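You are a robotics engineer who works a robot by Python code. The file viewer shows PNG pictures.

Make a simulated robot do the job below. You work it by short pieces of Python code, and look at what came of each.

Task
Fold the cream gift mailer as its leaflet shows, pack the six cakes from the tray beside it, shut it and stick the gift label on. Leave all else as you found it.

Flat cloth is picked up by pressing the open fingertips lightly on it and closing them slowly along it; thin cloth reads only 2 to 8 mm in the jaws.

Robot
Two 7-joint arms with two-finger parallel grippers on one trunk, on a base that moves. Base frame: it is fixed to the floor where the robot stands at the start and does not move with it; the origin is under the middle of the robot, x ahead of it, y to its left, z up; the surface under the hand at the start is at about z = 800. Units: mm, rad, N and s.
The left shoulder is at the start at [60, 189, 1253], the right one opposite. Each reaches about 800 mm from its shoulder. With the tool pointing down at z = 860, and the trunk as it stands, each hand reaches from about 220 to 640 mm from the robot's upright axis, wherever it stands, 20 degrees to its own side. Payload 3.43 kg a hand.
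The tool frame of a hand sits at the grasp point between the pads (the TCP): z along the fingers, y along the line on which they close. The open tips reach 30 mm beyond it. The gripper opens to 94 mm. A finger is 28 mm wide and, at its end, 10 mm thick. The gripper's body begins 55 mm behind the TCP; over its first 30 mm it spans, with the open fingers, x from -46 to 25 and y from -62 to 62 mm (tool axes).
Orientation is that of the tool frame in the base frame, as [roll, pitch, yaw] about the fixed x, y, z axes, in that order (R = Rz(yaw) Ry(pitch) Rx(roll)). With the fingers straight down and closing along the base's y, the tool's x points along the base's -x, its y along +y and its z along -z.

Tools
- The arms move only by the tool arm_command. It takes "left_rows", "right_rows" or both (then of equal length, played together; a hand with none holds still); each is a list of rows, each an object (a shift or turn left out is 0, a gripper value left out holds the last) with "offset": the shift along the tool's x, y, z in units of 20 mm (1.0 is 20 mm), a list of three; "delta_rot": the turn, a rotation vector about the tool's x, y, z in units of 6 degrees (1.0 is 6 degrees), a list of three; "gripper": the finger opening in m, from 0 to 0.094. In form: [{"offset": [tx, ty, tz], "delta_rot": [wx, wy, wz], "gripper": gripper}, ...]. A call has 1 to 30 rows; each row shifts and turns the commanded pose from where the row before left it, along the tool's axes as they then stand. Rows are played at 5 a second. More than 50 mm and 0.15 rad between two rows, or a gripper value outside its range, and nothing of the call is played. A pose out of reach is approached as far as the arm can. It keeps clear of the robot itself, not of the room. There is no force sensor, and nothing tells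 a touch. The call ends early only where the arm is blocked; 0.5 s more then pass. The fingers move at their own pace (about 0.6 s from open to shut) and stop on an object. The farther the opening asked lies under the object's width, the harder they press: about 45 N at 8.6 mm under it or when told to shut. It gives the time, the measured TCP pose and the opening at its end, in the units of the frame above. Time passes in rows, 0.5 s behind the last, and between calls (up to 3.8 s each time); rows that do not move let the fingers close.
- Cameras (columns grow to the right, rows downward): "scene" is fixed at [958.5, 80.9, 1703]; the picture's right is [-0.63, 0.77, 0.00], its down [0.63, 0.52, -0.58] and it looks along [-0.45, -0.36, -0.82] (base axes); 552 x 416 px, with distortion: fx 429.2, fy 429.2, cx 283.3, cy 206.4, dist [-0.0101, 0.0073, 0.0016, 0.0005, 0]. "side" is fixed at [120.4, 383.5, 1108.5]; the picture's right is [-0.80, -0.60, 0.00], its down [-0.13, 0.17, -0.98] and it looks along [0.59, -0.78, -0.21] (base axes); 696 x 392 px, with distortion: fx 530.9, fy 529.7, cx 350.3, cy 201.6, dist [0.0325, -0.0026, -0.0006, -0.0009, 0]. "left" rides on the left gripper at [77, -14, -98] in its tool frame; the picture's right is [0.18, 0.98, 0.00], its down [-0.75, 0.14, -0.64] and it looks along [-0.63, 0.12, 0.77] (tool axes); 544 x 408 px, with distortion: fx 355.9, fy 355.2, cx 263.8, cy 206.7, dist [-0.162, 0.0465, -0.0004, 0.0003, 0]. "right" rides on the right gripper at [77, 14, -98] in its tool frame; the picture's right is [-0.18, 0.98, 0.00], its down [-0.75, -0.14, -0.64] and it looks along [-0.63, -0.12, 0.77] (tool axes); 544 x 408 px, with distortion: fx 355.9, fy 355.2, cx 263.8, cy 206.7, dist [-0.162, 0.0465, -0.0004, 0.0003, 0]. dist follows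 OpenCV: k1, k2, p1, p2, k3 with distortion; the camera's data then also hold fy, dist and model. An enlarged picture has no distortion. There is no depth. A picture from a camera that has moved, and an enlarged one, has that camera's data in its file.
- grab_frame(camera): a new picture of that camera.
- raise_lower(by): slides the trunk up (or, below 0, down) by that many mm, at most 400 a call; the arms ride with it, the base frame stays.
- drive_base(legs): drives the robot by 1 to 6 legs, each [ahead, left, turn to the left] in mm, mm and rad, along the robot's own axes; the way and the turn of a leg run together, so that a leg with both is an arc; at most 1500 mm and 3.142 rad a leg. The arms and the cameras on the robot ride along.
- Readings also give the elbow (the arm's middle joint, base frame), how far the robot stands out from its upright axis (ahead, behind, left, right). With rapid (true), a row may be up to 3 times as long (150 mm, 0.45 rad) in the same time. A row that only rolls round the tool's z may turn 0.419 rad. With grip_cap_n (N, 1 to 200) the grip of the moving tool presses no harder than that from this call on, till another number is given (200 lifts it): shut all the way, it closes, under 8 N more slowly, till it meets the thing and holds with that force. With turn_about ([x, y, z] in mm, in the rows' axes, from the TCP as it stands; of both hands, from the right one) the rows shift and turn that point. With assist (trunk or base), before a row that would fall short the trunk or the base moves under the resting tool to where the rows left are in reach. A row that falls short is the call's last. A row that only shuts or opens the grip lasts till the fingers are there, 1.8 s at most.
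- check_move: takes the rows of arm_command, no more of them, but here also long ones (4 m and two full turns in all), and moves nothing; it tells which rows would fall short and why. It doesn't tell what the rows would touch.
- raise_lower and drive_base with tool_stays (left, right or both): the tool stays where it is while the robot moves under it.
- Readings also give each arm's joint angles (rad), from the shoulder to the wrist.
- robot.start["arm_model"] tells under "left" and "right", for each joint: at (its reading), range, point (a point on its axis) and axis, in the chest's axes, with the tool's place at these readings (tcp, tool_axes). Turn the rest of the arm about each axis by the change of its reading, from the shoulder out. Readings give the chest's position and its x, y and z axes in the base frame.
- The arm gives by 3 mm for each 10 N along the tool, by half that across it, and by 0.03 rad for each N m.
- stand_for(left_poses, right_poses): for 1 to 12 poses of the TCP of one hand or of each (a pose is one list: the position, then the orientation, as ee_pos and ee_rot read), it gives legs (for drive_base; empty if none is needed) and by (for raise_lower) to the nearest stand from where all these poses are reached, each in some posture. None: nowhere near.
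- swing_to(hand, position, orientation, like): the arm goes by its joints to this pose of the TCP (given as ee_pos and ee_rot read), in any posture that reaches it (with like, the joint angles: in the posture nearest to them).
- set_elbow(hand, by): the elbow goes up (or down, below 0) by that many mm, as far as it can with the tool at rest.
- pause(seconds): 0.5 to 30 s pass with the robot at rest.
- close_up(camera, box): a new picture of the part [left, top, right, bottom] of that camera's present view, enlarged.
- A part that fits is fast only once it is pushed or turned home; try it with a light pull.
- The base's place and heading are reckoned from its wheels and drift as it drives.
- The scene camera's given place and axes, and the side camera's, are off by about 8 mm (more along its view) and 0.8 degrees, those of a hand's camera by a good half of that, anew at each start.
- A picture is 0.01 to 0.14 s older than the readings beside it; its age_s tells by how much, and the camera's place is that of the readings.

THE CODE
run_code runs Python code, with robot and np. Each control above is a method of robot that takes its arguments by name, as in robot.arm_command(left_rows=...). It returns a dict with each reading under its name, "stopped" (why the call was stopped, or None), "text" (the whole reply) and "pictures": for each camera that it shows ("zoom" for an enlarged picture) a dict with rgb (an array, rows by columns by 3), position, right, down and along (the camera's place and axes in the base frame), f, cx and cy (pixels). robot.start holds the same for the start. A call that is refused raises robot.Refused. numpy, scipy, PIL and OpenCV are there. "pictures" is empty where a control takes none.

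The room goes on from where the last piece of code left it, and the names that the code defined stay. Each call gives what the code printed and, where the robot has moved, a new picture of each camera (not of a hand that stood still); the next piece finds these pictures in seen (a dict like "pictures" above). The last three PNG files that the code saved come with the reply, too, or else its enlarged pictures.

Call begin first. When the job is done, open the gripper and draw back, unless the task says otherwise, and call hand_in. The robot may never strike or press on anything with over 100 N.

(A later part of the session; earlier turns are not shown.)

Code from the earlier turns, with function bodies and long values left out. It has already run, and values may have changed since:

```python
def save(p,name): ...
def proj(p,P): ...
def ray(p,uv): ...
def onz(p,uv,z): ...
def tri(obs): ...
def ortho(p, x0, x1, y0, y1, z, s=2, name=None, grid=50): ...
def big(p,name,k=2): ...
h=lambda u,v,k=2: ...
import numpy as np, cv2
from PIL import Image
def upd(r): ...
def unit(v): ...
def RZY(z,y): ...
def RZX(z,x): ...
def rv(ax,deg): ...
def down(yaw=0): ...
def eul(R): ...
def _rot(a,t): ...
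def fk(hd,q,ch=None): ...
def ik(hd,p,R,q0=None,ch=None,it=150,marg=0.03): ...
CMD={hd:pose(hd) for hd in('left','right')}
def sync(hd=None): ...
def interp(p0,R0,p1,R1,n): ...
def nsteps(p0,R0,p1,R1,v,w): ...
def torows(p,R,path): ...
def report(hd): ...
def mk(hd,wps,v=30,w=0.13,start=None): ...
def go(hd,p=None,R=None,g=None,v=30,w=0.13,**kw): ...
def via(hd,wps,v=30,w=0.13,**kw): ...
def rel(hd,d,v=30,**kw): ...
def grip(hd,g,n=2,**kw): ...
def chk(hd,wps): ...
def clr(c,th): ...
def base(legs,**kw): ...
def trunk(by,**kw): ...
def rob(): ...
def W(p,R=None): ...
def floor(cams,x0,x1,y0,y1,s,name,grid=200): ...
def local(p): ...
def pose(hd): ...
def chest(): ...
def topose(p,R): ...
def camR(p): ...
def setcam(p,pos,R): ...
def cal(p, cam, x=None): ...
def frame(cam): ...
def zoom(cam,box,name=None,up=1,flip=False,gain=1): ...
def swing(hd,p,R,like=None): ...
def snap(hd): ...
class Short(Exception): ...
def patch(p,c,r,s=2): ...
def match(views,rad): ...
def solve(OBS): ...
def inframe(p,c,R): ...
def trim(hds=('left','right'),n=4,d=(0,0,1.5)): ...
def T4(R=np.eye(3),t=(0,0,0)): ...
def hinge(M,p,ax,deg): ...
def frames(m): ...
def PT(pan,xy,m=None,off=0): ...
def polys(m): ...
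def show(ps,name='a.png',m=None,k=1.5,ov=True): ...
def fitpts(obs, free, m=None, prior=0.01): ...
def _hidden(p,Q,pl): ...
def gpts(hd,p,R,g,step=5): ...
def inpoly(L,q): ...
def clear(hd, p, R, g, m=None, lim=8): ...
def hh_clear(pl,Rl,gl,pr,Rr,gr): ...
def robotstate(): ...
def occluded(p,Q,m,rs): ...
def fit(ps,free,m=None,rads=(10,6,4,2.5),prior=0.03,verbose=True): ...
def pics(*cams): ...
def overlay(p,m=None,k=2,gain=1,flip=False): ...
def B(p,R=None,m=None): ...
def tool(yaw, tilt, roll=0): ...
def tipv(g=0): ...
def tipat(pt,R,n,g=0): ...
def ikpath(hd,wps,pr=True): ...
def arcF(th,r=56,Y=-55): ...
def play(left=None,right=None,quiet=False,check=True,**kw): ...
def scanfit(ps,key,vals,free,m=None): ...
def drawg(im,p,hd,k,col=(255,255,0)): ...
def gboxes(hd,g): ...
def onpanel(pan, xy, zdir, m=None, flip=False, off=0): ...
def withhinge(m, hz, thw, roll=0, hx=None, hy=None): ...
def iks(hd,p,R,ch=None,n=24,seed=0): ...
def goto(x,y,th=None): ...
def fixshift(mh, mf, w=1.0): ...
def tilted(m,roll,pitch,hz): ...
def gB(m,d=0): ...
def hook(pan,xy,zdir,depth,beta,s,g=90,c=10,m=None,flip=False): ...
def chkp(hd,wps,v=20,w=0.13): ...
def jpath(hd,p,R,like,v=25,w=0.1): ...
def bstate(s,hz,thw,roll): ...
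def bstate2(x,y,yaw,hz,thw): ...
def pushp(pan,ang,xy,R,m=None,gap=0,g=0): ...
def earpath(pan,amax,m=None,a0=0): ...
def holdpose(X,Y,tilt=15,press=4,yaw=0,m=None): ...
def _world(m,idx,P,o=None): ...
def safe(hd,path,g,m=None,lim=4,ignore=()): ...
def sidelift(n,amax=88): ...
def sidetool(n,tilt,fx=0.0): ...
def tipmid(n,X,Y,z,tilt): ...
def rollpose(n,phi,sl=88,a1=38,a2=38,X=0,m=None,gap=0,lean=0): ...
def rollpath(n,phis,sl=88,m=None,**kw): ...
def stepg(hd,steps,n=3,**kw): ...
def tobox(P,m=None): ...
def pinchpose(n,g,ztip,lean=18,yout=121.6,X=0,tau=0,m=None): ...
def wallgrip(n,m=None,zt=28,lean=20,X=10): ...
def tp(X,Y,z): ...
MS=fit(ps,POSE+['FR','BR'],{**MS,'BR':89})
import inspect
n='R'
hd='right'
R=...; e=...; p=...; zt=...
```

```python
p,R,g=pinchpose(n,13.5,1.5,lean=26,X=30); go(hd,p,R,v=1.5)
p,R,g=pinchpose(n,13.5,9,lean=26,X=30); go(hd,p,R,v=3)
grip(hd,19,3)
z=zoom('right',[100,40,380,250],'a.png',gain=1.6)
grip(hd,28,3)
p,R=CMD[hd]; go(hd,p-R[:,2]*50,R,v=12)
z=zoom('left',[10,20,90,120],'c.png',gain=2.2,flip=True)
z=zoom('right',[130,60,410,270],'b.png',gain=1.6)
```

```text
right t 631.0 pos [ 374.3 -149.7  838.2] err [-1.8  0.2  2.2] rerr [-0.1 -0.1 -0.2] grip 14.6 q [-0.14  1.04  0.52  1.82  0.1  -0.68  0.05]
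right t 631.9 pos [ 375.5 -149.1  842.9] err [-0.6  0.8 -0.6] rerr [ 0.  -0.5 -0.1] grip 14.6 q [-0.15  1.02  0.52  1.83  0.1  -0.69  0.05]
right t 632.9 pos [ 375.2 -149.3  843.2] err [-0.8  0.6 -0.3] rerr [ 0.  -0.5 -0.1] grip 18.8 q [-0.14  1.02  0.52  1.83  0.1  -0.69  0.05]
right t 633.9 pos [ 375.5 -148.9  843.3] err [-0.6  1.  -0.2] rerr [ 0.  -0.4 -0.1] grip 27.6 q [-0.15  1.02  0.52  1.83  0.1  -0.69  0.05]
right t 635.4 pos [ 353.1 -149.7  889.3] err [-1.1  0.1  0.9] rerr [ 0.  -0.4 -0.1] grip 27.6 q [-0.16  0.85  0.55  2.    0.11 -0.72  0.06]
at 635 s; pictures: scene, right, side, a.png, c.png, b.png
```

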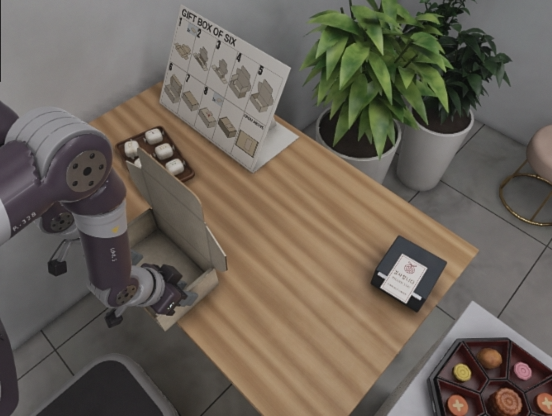

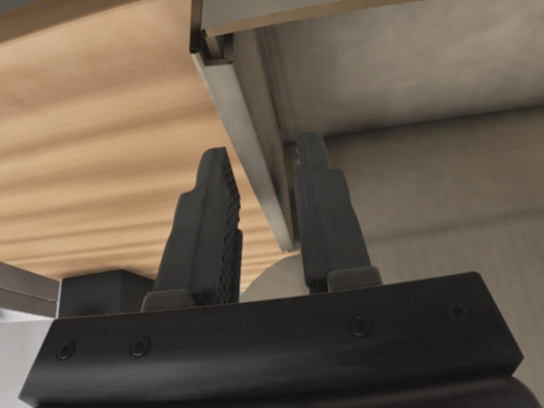

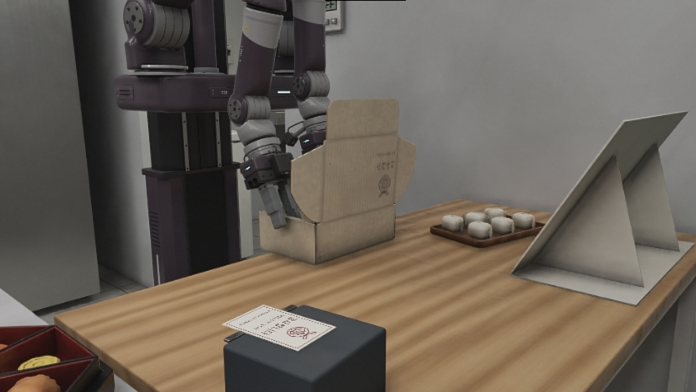

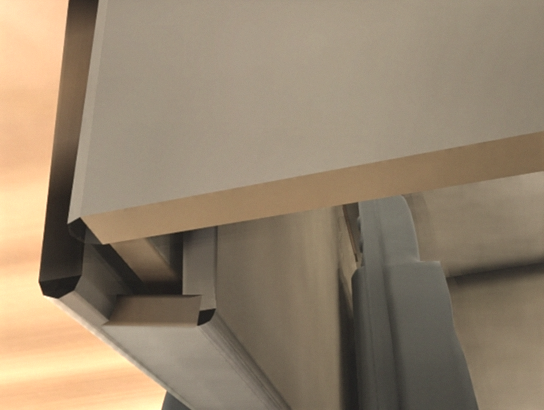

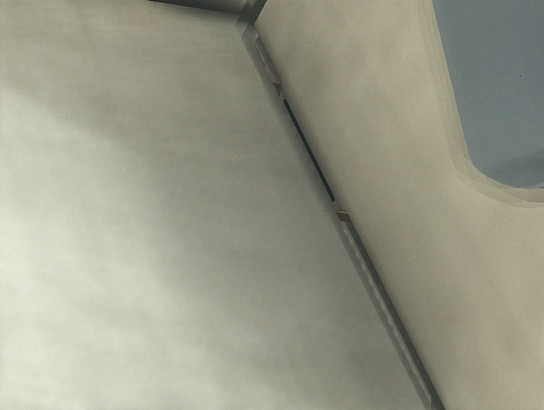

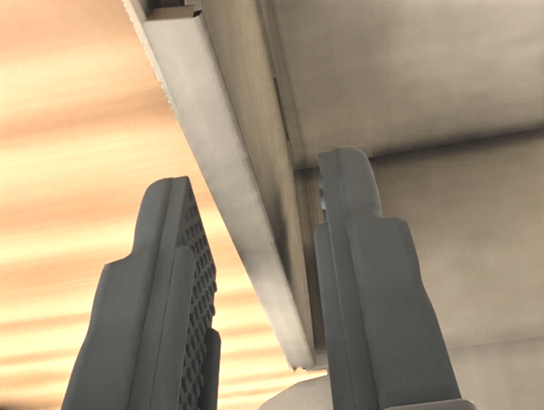

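```python
MS.update(SR=90,SR2=90,SR3=90)
ps=pics(); m=fit(ps,['x','y','yaw','F','Bk','Lid'],MS); MS.update(m)
p,R=CMD['left']; go('left',p+[-10,30,60],R)
p,R=wallgrip('R',MS); print(clear('right',p,R,28,MS,5))
go('right',p-R[:,2]*25,R,v=10); go('right',p,R,v=10)
grip('right',0,6,grip_cap_n=20)
```

```text
x=362.6 y=-36.8 yaw=-0.5 F=90.3 Bk=91.5 Lid=-7.9 | n [146, 129, 368, 413] med 0.31
left t 636.5 pos [317.7  42.9 982.7] err [0.  0.1 1.6] rerr [-0.  -0.  -0.3] grip 69.6 q [-0.56  0.52  0.45  2.13  0.63 -0.28 -0.08]
{}
right t 637.1 pos [ 351.3 -149.9  887.2] err [-0.9 -0.4  1.2] rerr [ 0.1 -0.6 -0.3] grip 27.6 q [-0.15  0.85  0.5   1.98  0.1  -0.56  0.06]
right t 638.1 pos [ 360.  -148.9  863. ] err [-0.7  0.7  0.5] rerr [ 0.1 -0.5 -0.2] grip 27.6 q [-0.15  0.93  0.5   1.9   0.1  -0.55  0.06]
right t 640.2 pos [ 360.2 -148.9  863.5] err [-0.5  0.7  1. ] rerr [ 0.1 -0.3 -0.3] grip 13.5 q [-0.14  0.93  0.5   1.9   0.1  -0.55  0.06]
at 640 s; pictures: scene, right, left, side
```

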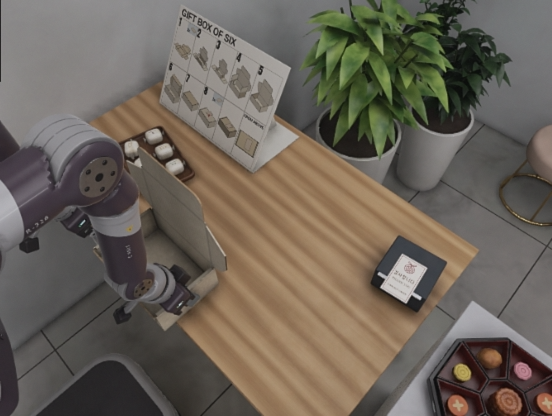

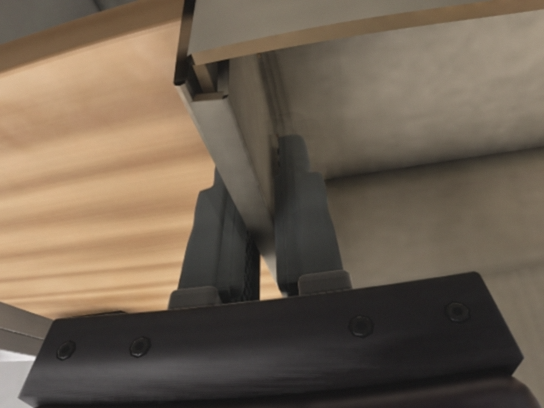

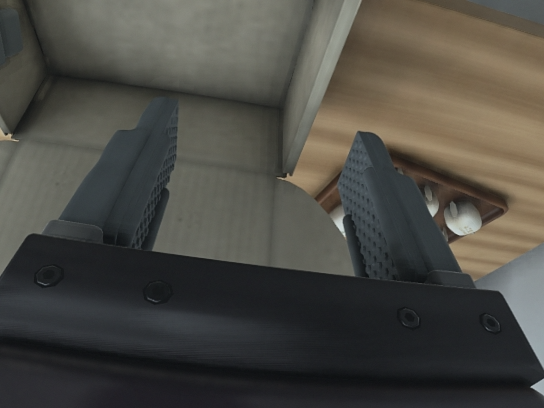

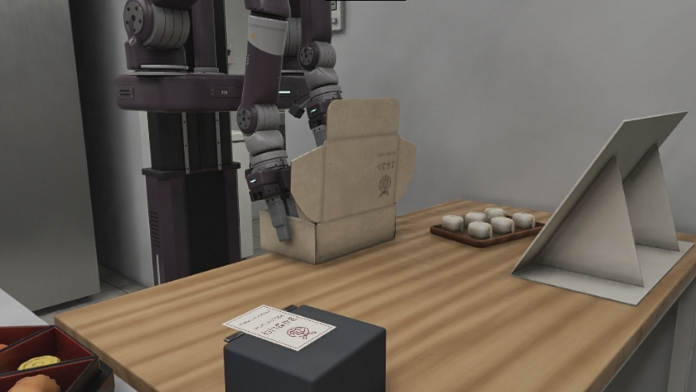

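```python
rel('right',[110,-15,0.5],v=8)
grip('right',30,4)
p,R=CMD['right']; go('right',p-R[:,2]*100,R,v=15)
MS.update(x=MS['x']+110,y=MS['y']-15)
ps=pics(); m=fit(ps,['x','y','yaw','F','Bk','Lid'],MS); MS.update(m); show(ps,'a.png',m)
```

```text
right t 643.3 pos [ 469.7 -164.7  863.3] err [-1.  -0.1  0.3] rerr [ 0.1 -0.2 -0.1] grip 13.5 q [-0.06  1.07  0.32  1.59  0.12 -0.19 -0.05]
right t 644.5 pos [ 470.  -164.2  863.3] err [-0.7  0.3  0.3] rerr [ 0.1 -0.1 -0.1] grip 30.6 q [-0.06  1.07  0.32  1.59  0.12 -0.19 -0.05]
right t 646.3 pos [ 435.2 -162.8  958.7] err [-1.3  1.5  1.7] rerr [ 0.1 -0.2 -0.1] grip 30.6 q [-0.07  0.73  0.34  1.88  0.15 -0.17 -0.07]
x=473.3 y=-51.6 yaw=-0.6 F=88.6 Bk=91.0 Lid=-6.3 | n [262, 155, 456, 449] med 0.24
at 646 s; pictures: scene, right, side
```

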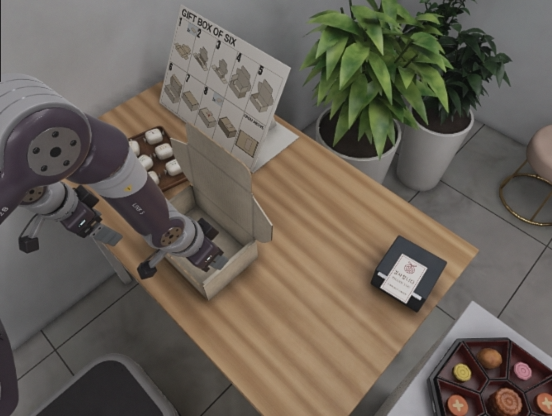

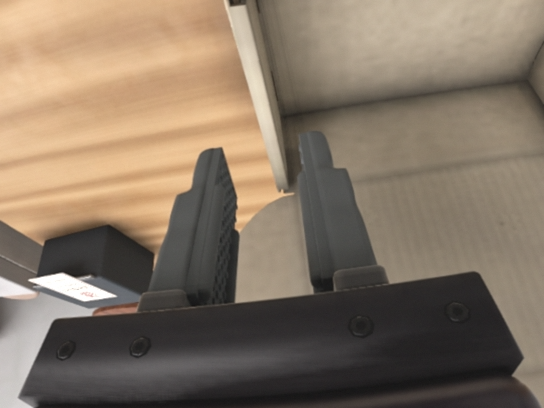

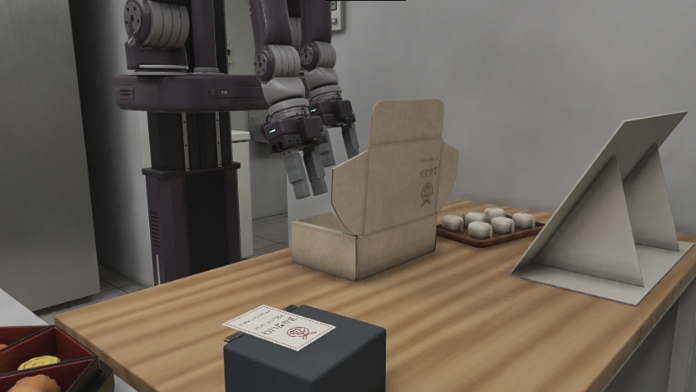

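```python
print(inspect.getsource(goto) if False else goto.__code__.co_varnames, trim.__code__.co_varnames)
R=tool(0,22)
go('right',[300,-135,975],R)
go('left',[300,32,975],R)
goto(90,0)
trim()
ps=pics(); m=fit(ps,['x','y','yaw','F','Bk','Lid'],MS); show(ps,'a.png',m)
print(chest())
```

```text
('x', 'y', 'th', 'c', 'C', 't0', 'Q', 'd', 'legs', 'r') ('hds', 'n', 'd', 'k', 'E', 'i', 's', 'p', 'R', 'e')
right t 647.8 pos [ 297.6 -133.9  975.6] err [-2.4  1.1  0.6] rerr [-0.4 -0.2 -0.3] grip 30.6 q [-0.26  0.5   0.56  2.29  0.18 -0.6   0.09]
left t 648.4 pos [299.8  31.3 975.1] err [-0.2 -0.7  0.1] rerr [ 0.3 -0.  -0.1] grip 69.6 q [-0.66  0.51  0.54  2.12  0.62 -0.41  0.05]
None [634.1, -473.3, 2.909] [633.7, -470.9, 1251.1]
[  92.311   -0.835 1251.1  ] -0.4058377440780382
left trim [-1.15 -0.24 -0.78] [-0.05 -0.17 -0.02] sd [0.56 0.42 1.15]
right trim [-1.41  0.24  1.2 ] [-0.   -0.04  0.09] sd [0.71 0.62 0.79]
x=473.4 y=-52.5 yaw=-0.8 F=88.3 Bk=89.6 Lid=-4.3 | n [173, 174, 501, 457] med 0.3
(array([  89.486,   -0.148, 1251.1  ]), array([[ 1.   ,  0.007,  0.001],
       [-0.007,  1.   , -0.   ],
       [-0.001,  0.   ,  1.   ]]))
at 652 s; pictures: scene, right, left, side
```

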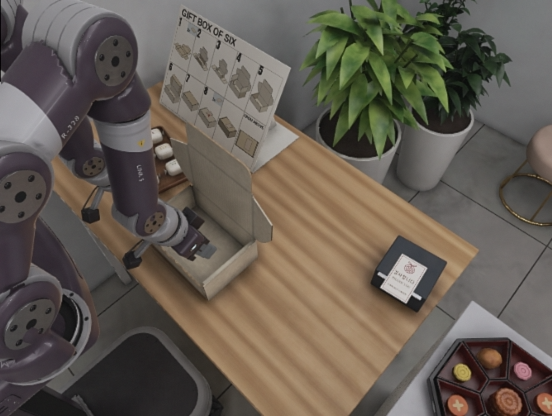

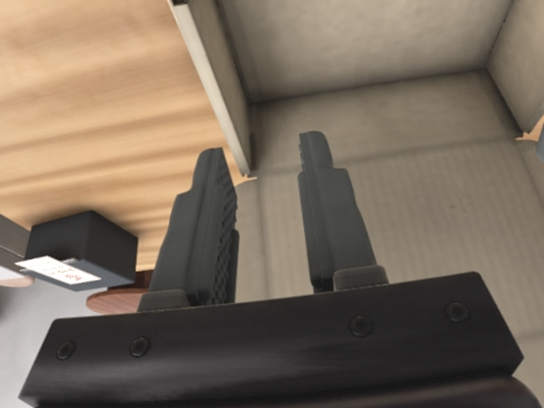

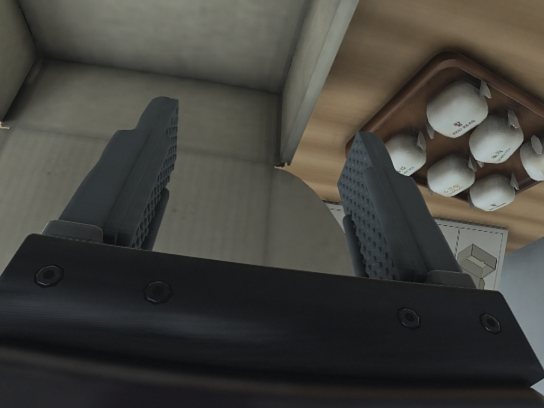

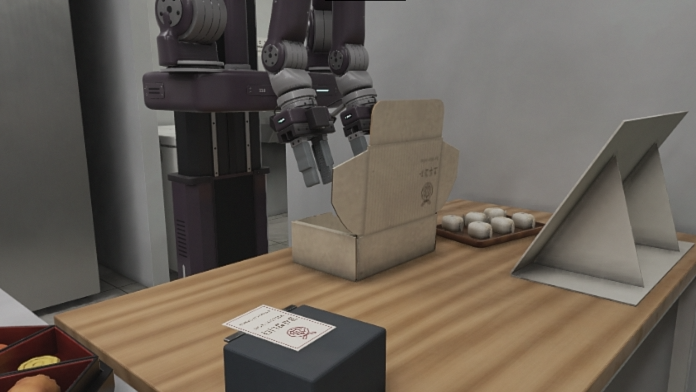

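```python
MS.update(x=473.3,y=-52,yaw=-0.7,F=88.6,Bk=90.3,Lid=-5.3)
R=tool(0,8)
play(left=mk('left',[([400,23,965],R)]),right=mk('right',[([400,-127,965],R)]))
for cam,nm,s in(('left','b.png',-1),('right','c.png',1)):
    f=frame(cam); uv=proj(f,np.array([B([X,s*107,3]) for X in(-70,70)])); print(uv)
    c=uv.mean(0); hh=max(abs(uv[0]-uv[1])*[0.75,1])/2+10
    zoom(cam,[max(0,c[0]-hh*4/3),max(0,c[1]-hh),min(544,c[0]+hh*4/3),c[1]+hh],nm,up=1.6,flip=True,gain=1.8)
```

```text
left t 653.3 pos [398.4  23.4 965.2] err [-1.6  0.4  0.2] rerr [-0.   0.2 -0. ] grip 69.6 q [-0.64  0.57  0.44  2.12  0.67 -0.13 -0.02]
right t 653.3 pos [ 400.9 -127.   965.3] err [0.9 0.  0.3] rerr [-0.   0.  -0.1] grip 30.6 q [-0.28  0.53  0.48  2.26  0.14 -0.28  0.13]
[[  6.631 -13.48 ]
 [ 48.751 145.133]]
[[516.968   6.   ]
 [473.678 156.395]]
at 653 s; pictures: scene, right, left, side, b.png, c.png
```

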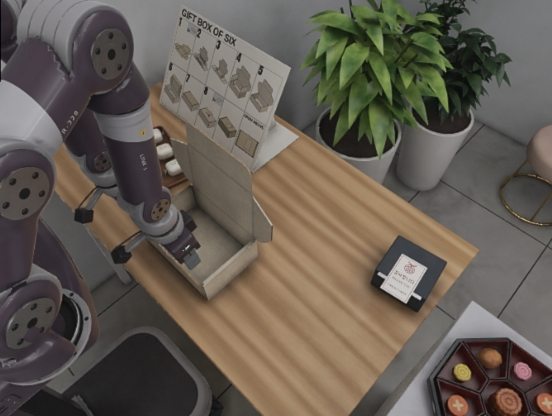

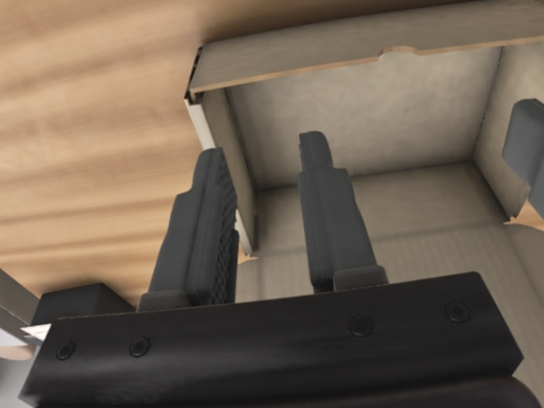

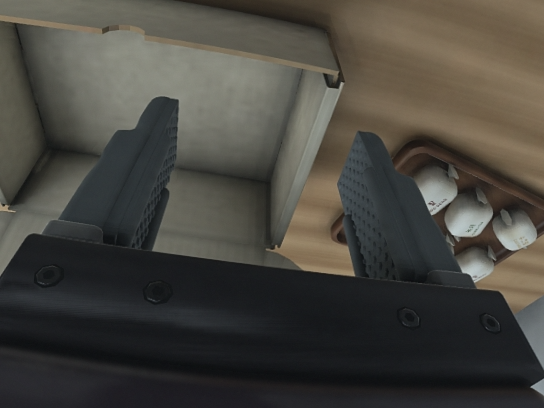

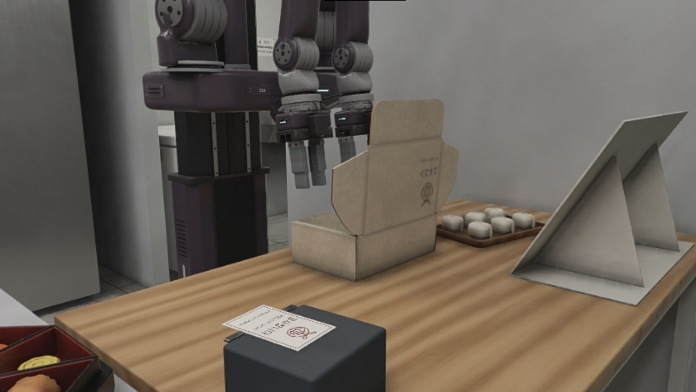

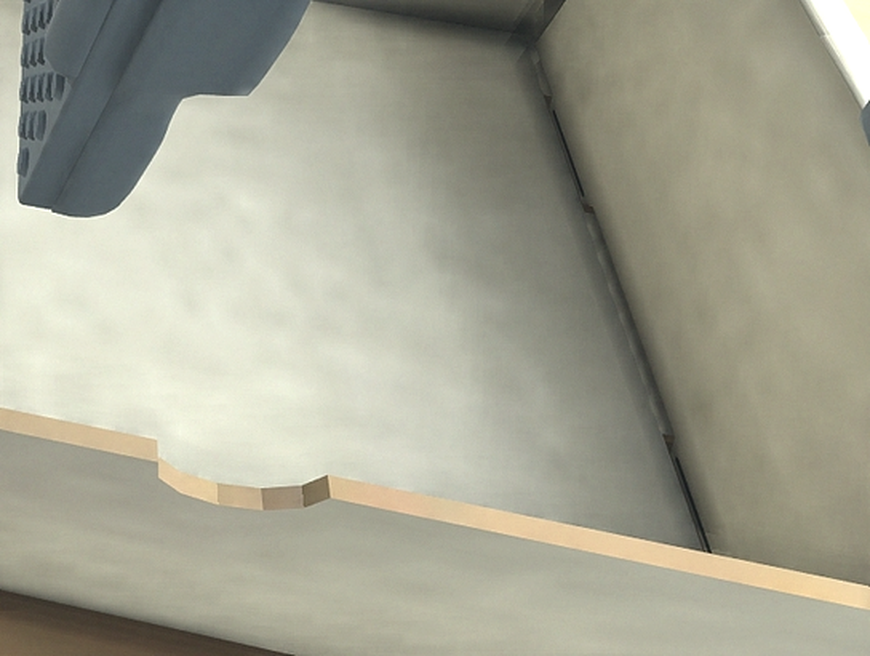

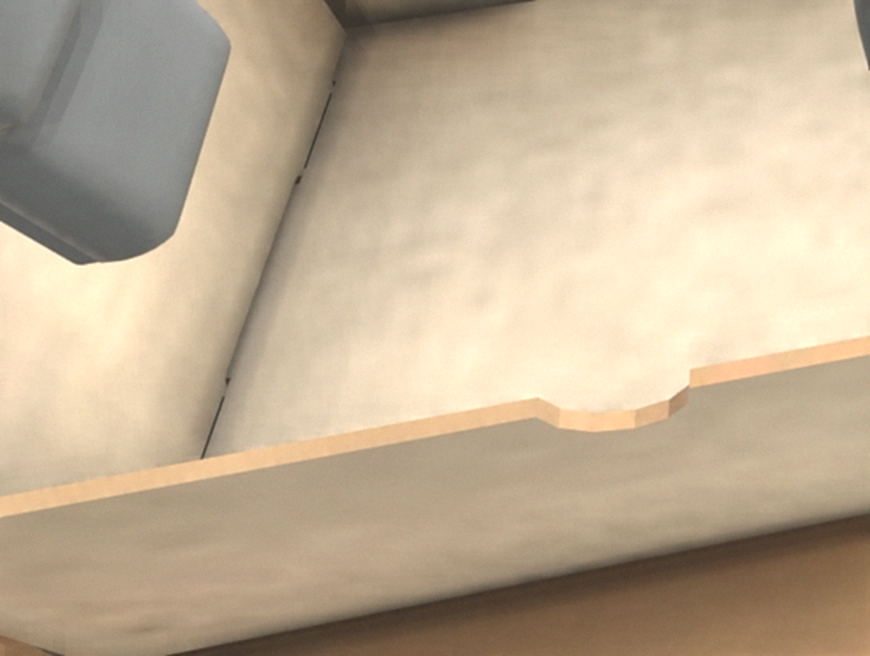

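```python
def presspose(X,Y,z,tilt=15,yaw=0,m=None):
    R=tool(yaw,tilt); t=np.radians(tilt); h_=z+32*np.cos(t)+12.5*abs(np.sin(t))
    p=np.array([X,Y,h_])-R[:,2]*[1,1,0]*32
    return B(p,R,m)
print(holdpose(0,0,15,0)[0],presspose(0,0,2)[0])
p,R=presspose(0,-112,90); go('right',p,R,g=0,v=15,grip_cap_n=30)
for z_ in (82,79,77,75,73,71.5):
    p,R=presspose(0,-112,z_); go('right',p,R,v=2)
    e=pose('right')[0][2]-p[2]; print(z_,z_+e)
    if e>5: break
zoom('left',[0,0,150,160],'b.png',up=1.6,flip=True,gain=1.8);
```

```text
[465.018 -51.899 836.145] [465.018 -51.899 836.145]
right t 654.8 pos [ 464.5 -164.8  923.8] err [ 0.9 -0.9 -0.3] rerr [ 0.  -0.  -0.1] grip 0.0 q [-0.11  0.7   0.51  2.06  0.08 -0.39  0.04]
right t 655.9 pos [ 464.7 -163.1  916. ] err [ 1.   0.8 -0.1] rerr [-0.1 -0.  -0.1] grip 0.0 q [-0.11  0.73  0.52  2.04  0.08 -0.41  0.04]
82 81.85513549496818
right t 656.6 pos [ 464.8 -164.   913.3] err [ 1.1 -0.1  0.2] rerr [-0.1 -0.  -0.1] grip 0.0 q [-0.11  0.74  0.52  2.04  0.08 -0.42  0.04]
79 79.15513549496814
right t 657.0 pos [ 463.1 -162.9  911.7] err [-0.6  1.   0.6] rerr [-0.1 -0.  -0.1] grip 0.0 q [-0.11  0.74  0.52  2.03  0.08 -0.42  0.04]
77 77.55513549496823
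right t 657.3 pos [ 463.1 -162.7  911.5] err [-0.6  1.2  2.4] rerr [-0.1 -0.  -0.1] grip 0.0 q [-0.11  0.74  0.52  2.03  0.08 -0.42  0.04]
75 77.35513549496818
right t 657.8 pos [ 463.  -162.6  911.2] err [-0.6  1.3  4.1] rerr [-0.1 -0.  -0.1] grip 0.0 q [-0.11  0.74  0.52  2.03  0.07 -0.42  0.04]
73 77.05513549496823
right t 658.1 pos [ 462.4 -164.3  911.8] err [-1.3 -0.4  6.2] rerr [-0.1  0.  -0.1] grip 0.0 q [-0.11  0.74  0.52  2.03  0.07 -0.42  0.04]
71.5 77.65513549496814
at 658 s; pictures: scene, right, side, b.png
```

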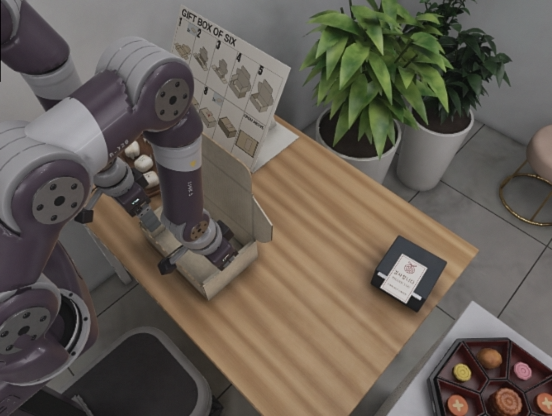

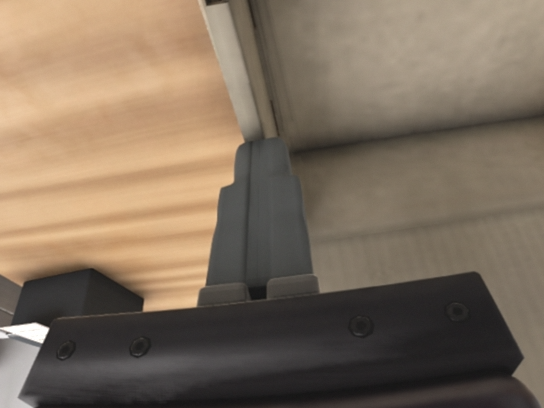

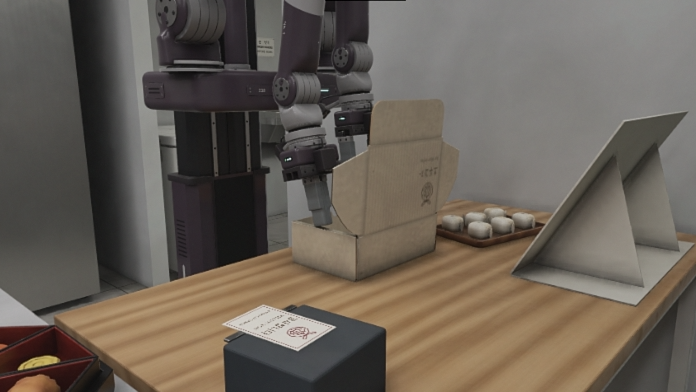

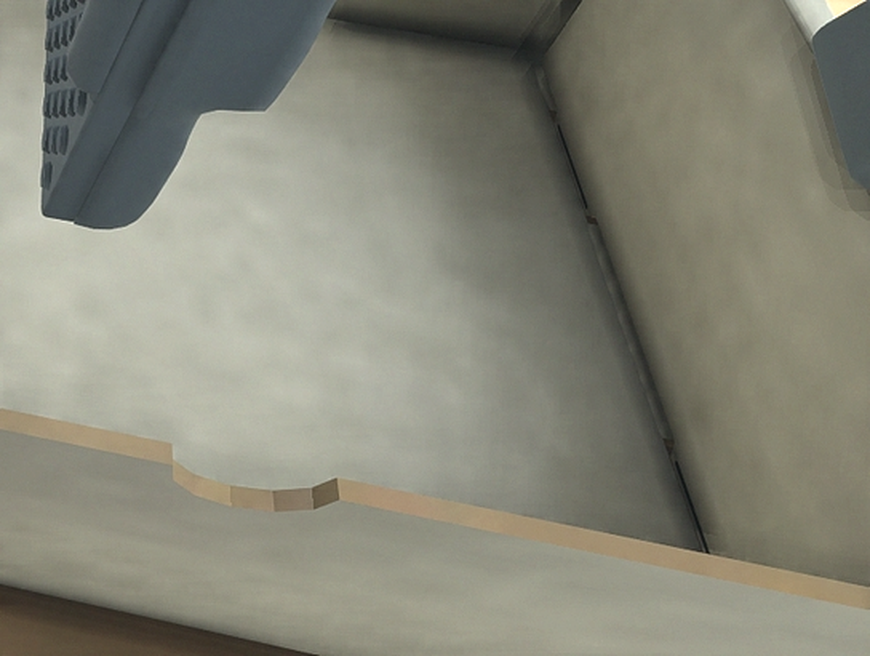

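```python
def tabzoom(cam,s,X=40,hw=40):
    f=frame(cam); c=proj(f,np.array([B([X,s*107,3])]))[0]
    x0=np.clip(c[0]-hw,0,544-2*hw); y0=np.clip(c[1]-hw*.75,0,408-1.5*hw)
    z=zoom(cam,[x0,y0,x0+2*hw,y0+1.5*hw]); a=z['rgb'][::-1,::-1].astype(float); return np.clip(a*170/np.median(a),0,255).astype(np.uint8)
A=tabzoom('left',-1)
p,R=presspose(0,-112,95); go('right',p,R,v=8)
Bb=tabzoom('left',-1)
go('right',[400,-127,965],tool(0,8))
C=tabzoom('right',1)[:,::-1]
Image.fromarray(np.hstack([A[:400],Bb[:400],C[:400]])).save('a.png')
```

```text
right t 659.2 pos [ 464.6 -164.1  929.7] err [ 1.  -0.2  0.6] rerr [-0.1 -0.  -0.1] grip 0.0 q [-0.11  0.68  0.51  2.07  0.08 -0.38  0.04]
right t 660.2 pos [ 400.4 -126.8  965.6] err [0.4 0.2 0.6] rerr [-0.1 -0.1  0.1] grip 0.0 q [-0.28  0.52  0.5   2.26  0.16 -0.27  0.12]
at 660 s; pictures: scene, right, side, a.png
```

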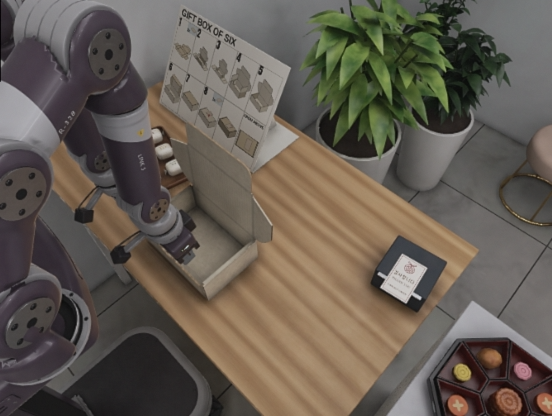

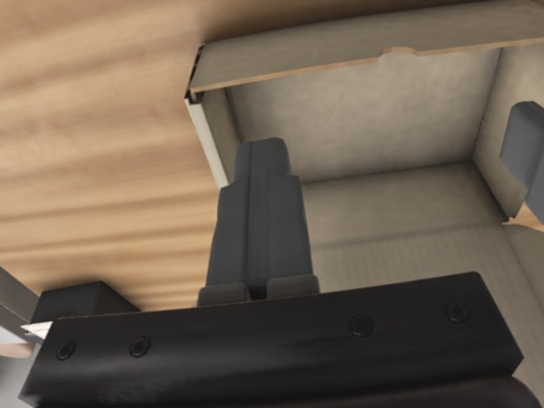

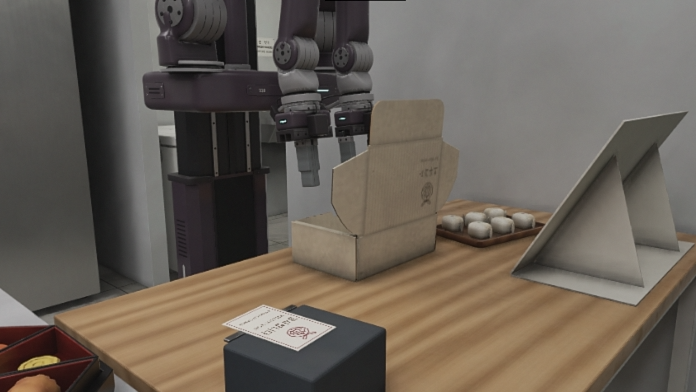

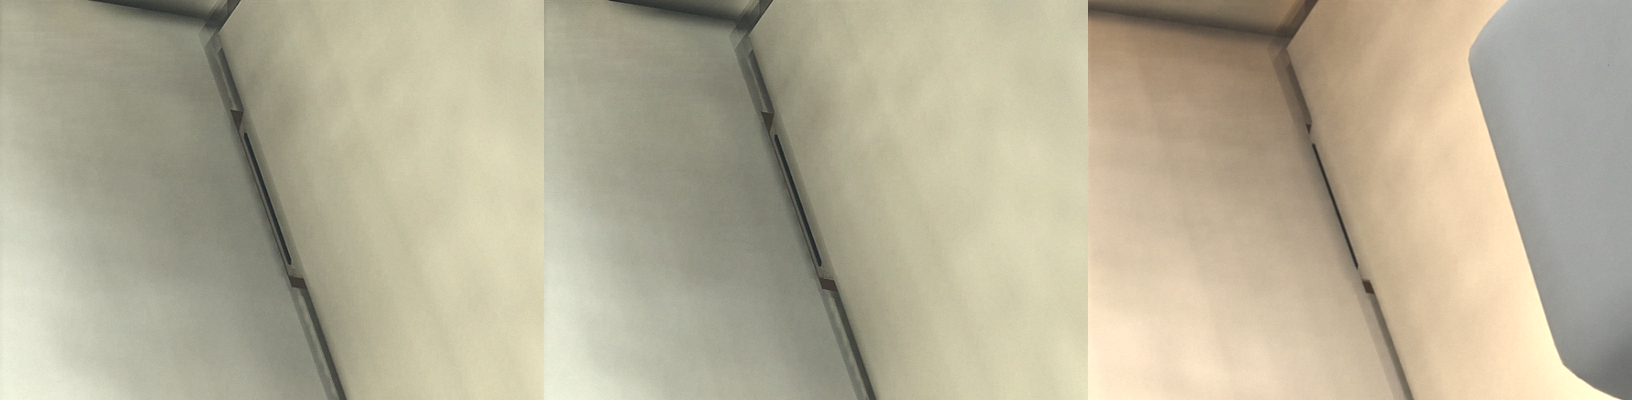

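```python
R=tool(0,35)
play(left=mk('left',[([425,62,925],R)]),right=mk('right',[([425,-166,925],R)]))
def ptzoom(cam,P,hw=40,norm=True):
    f=frame(cam); c=proj(f,np.array([P]))[0]; H,Wd=f['rgb'].shape[:2]; hh=hw*H/Wd
    x0=np.clip(c[0]-hw,0,Wd-2*hw); y0=np.clip(c[1]-hh,0,H-2*hh)
    z=zoom(cam,[x0,y0,x0+2*hw,y0+2*hh]); a=z['rgb'].astype(float)
    if cam in('left','right'): a=a[::-1,::-1]
    return np.clip(a*(150/np.median(a) if norm else 1),0,255).astype(np.uint8)
A=ptzoom('left',B([-74,112,70])); C=ptzoom('right',B([-74,-112,70]))
Image.fromarray(np.hstack([A[:400],C[:400,::-1]])).save('a.png')
```

```text
left t 661.4 pos [423.4  60.9 925.6] err [-1.6 -1.1  0.6] rerr [-0.3  0.3  0. ] grip 69.6 q [-0.67  0.6   0.88  1.97  0.48 -0.87  0.26]
right t 661.4 pos [ 424.7 -165.4  925.3] err [-0.3  0.6  0.3] rerr [ 0.1 -0.2  0.4] grip 0.0 q [-0.15  0.68  0.84  2.13  0.09 -1.12  0.08]
at 661 s; pictures: scene, right, left, side, a.png
```

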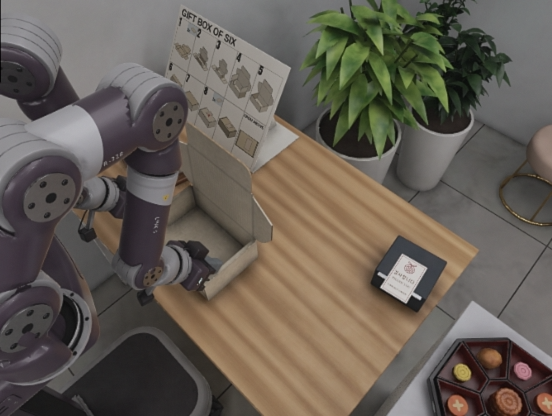

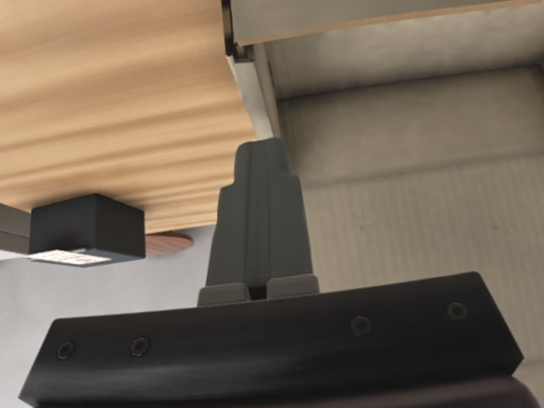

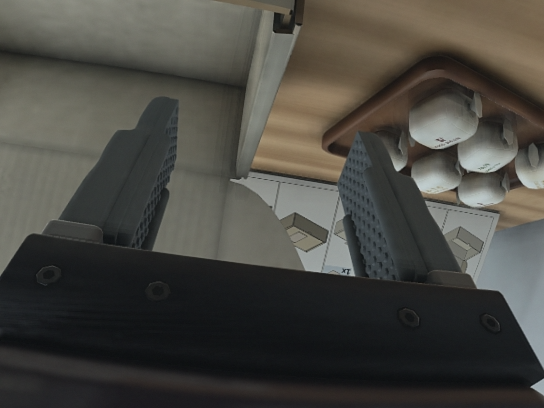

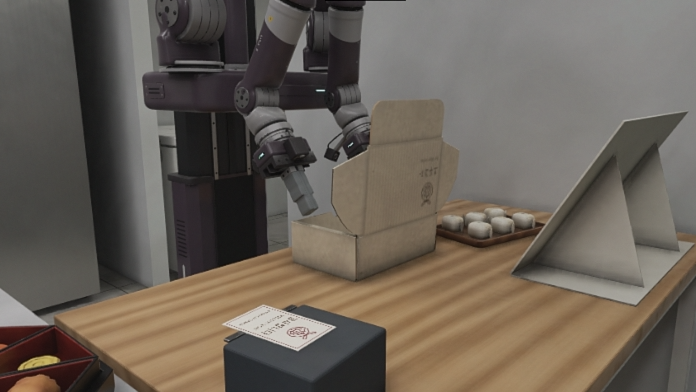

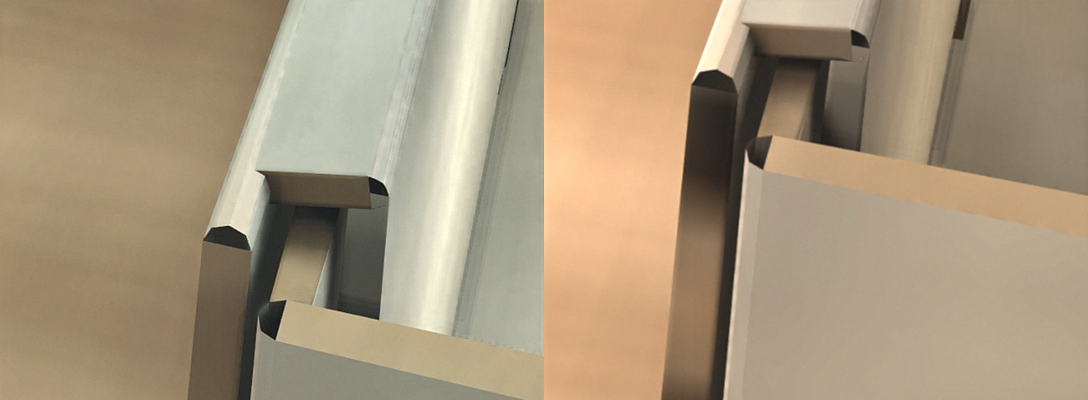

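```python
go('left',[400,200,1000],tool(0,22))
def probe(hd,X,Y,z0=83,z1=70,lim=4.5,tilt=20):
    p,R=presspose(X,Y,z0+12,tilt); go(hd,p,R,v=25,quiet=True)
    p,R=presspose(X,Y,z0,tilt); go(hd,p,R,v=6,quiet=True); out=[]
    for z_ in np.arange(z0-3,z1,-2.):
        p,R=presspose(X,Y,z_,tilt); go(hd,p,R,v=2,quiet=True)
        e=pose(hd)[0][2]-p[2]; out.append((z_,round(z_+e,1)))
        if e>lim: break
    p,R=presspose(X,Y,z0+14,tilt); go(hd,p,R,v=10,quiet=True); print(X,Y,out)
for X,Y in((30,-105),(-35,-105),(-35,105),(30,105)): probe('right',X,Y)
```

```text
left t 663.6 pos [400.6 199.5 999.7] err [ 0.6 -0.5 -0.3] rerr [ 0.  -0.  -0.2] grip 69.6 q [ 0.07  0.25  0.74  2.35 -0.04 -0.58 -0.03]
30 -105 [(np.float64(80.0), np.float64(81.3)), (np.float64(78.0), np.float64(79.3)), (np.float64(76.0), np.float64(76.9)), (np.float64(74.0), np.float64(76.7)), (np.float64(72.0), np.float64(74.7))]
-35 -105 [(np.float64(80.0), np.float64(81.1)), (np.float64(78.0), np.float64(78.9)), (np.float64(76.0), np.float64(76.5)), (np.float64(74.0), np.float64(76.5)), (np.float64(72.0), np.float64(75.4))]
-35 105 [(np.float64(80.0), np.float64(81.2)), (np.float64(78.0), np.float64(78.7)), (np.float64(76.0), np.float64(77.3)), (np.float64(74.0), np.float64(76.5)), (np.float64(72.0), np.float64(76.1))]
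30 105 [(np.float64(80.0), np.float64(81.2)), (np.float64(78.0), np.float64(78.4)), (np.float64(76.0), np.float64(76.1)), (np.float64(74.0), np.float64(75.4)), (np.float64(72.0), np.float64(75.2))]
at 689 s; pictures: scene, right, left, side
```

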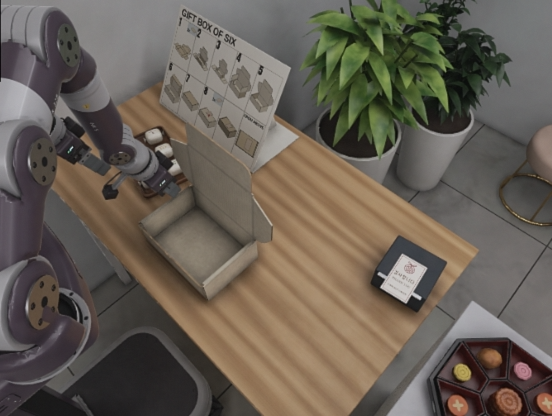

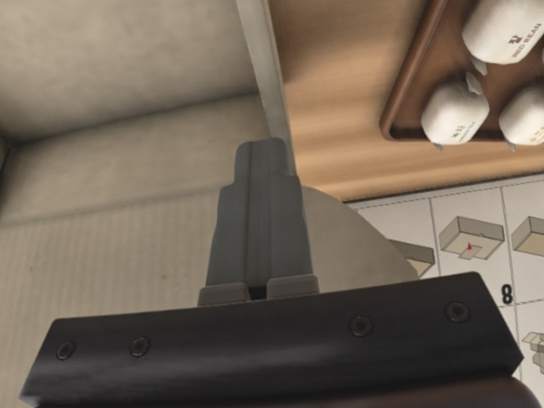

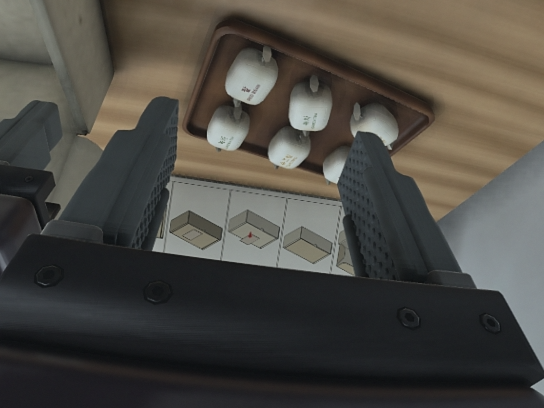

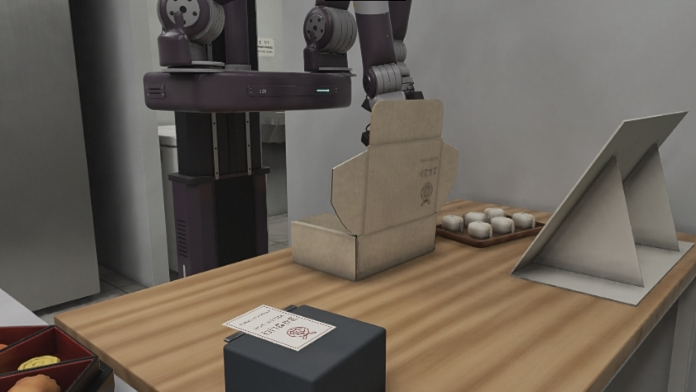

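```python
go('right',[400,-127,965],tool(0,8))
C=tabzoom('right',1)[:,::-1]
go('left',[400,23,965],tool(0,8))
A=tabzoom('left',-1)
Image.fromarray(np.hstack([A[:400],C[:400]])).save('a.png')
ps=pics(); m=fit(ps,['x','y','yaw','F','Bk','Lid'],MS); MS.update(m)
go('right',[380,-260,985],tool(0,20))
go('left',[450,230,985],tool(0,38),g=94)
zoom('left',[100,0,440,255],'b.png',up=2,flip=True,gain=1.5);
```

```text
right t 690.5 pos [ 397.9 -129.1  965.9] err [-2.1 -2.1  0.9] rerr [-0.1 -0.1 -0. ] grip 0.0 q [-0.27  0.39  0.69  2.15  0.17 -0.22  0.1 ]
left t 692.6 pos [401.5  21.6 965.2] err [ 1.5 -1.4  0.2] rerr [-0.  0.  0.] grip 69.6 q [-0.64  0.58  0.42  2.13  0.67 -0.13 -0.02]
x=472.5 y=-53.5 yaw=-0.6 F=88.4 Bk=88.7 Lid=-3.2 | n [225, 204, 488, 453] med 0.3
right t 694.1 pos [ 379.8 -262.7  985.6] err [-0.2 -2.7  0.6] rerr [0.2 0.2 0.1] grip 0.0 q [ 0.42  0.26  0.8   2.28 -0.28 -0.54 -0.16]
left t 696.1 pos [450.4 230.6 985.1] err [0.4 0.6 0.1] rerr [-0.2  0.2  0. ] grip 93.9 q [ 0.24  0.35  0.89  2.17 -0.18 -0.92 -0.07]
at 696 s; pictures: scene, right, left, side, a.png, b.png
```

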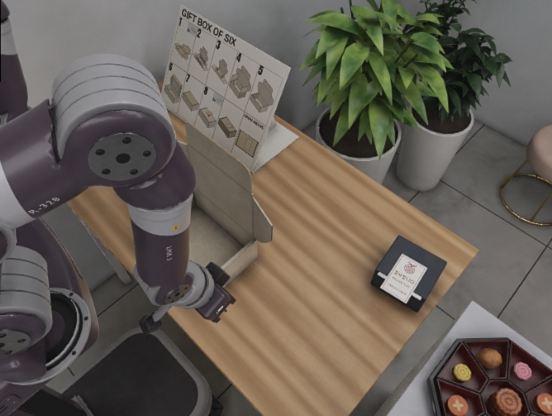

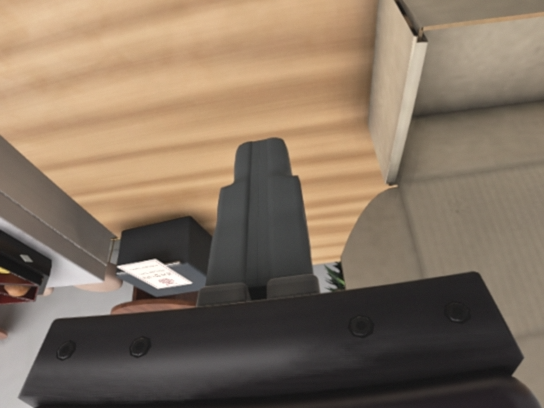

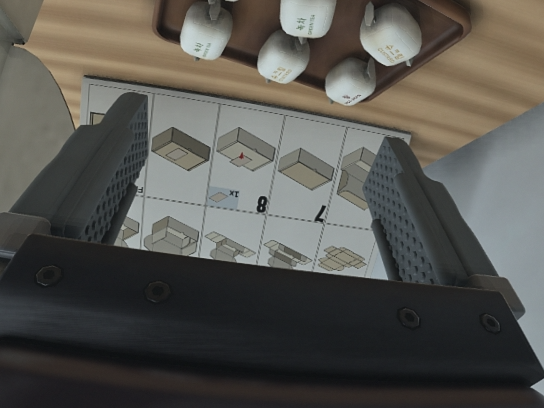

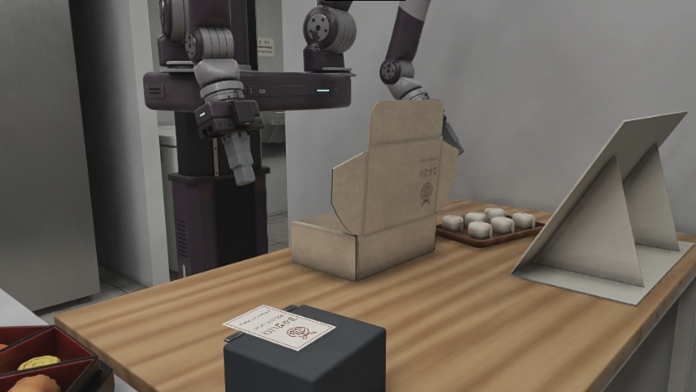

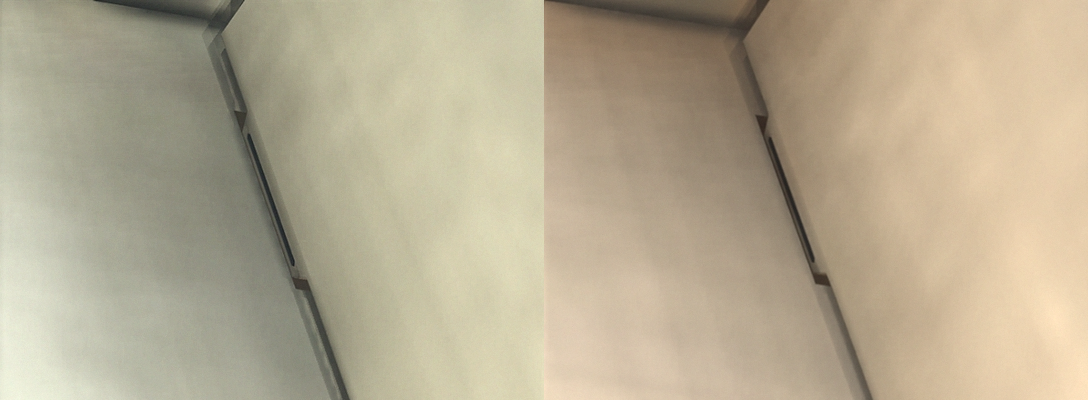

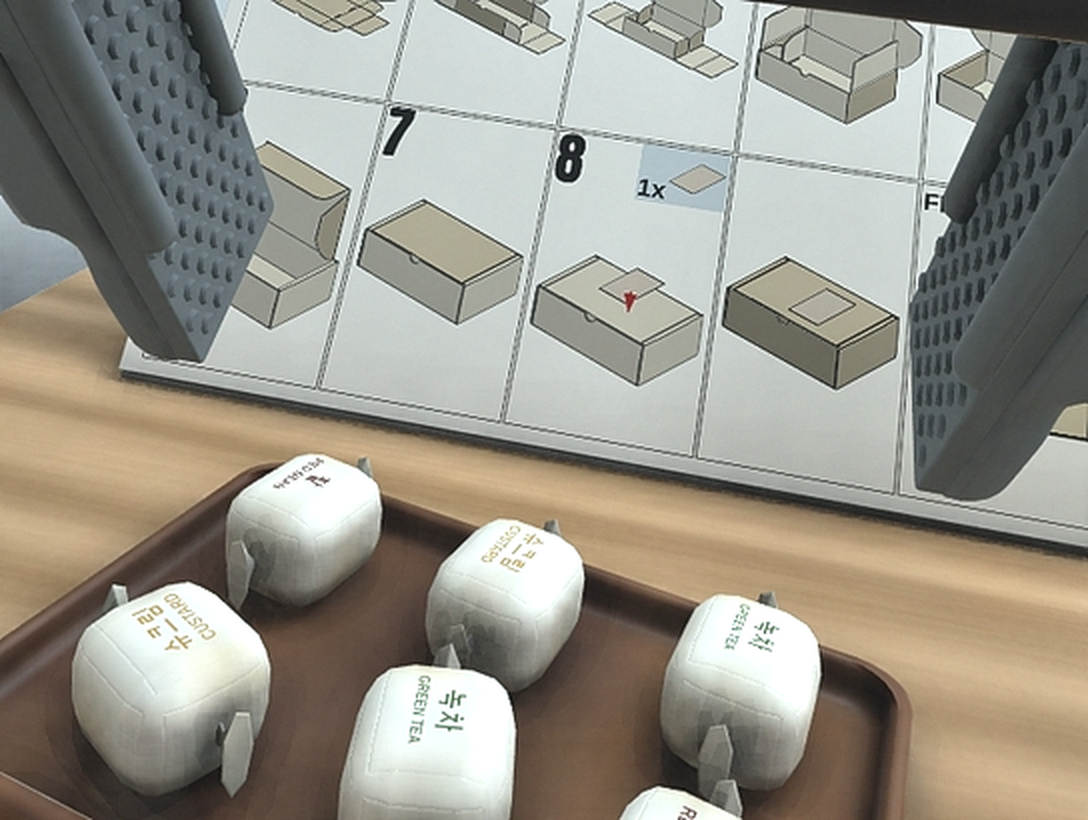

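```python
go('left',[560,235,960],tool(-32,42))
f=frame('left'); Image.fromarray(f['rgb'][::-1,::-1]).resize((1088,816)).save('a.png')
print(proj(f,np.array([[735,70,850]])))
```

```text
left t 697.6 pos [561.2 234.7 959. ] err [ 1.2 -0.3 -1. ] rerr [0.3 0.1 0.1] grip 93.9 q [ 0.39  0.69  0.62  1.77 -1.   -0.69  0.08]
[[200.65  122.188]]
at 698 s; pictures: scene, left, side, a.png
```

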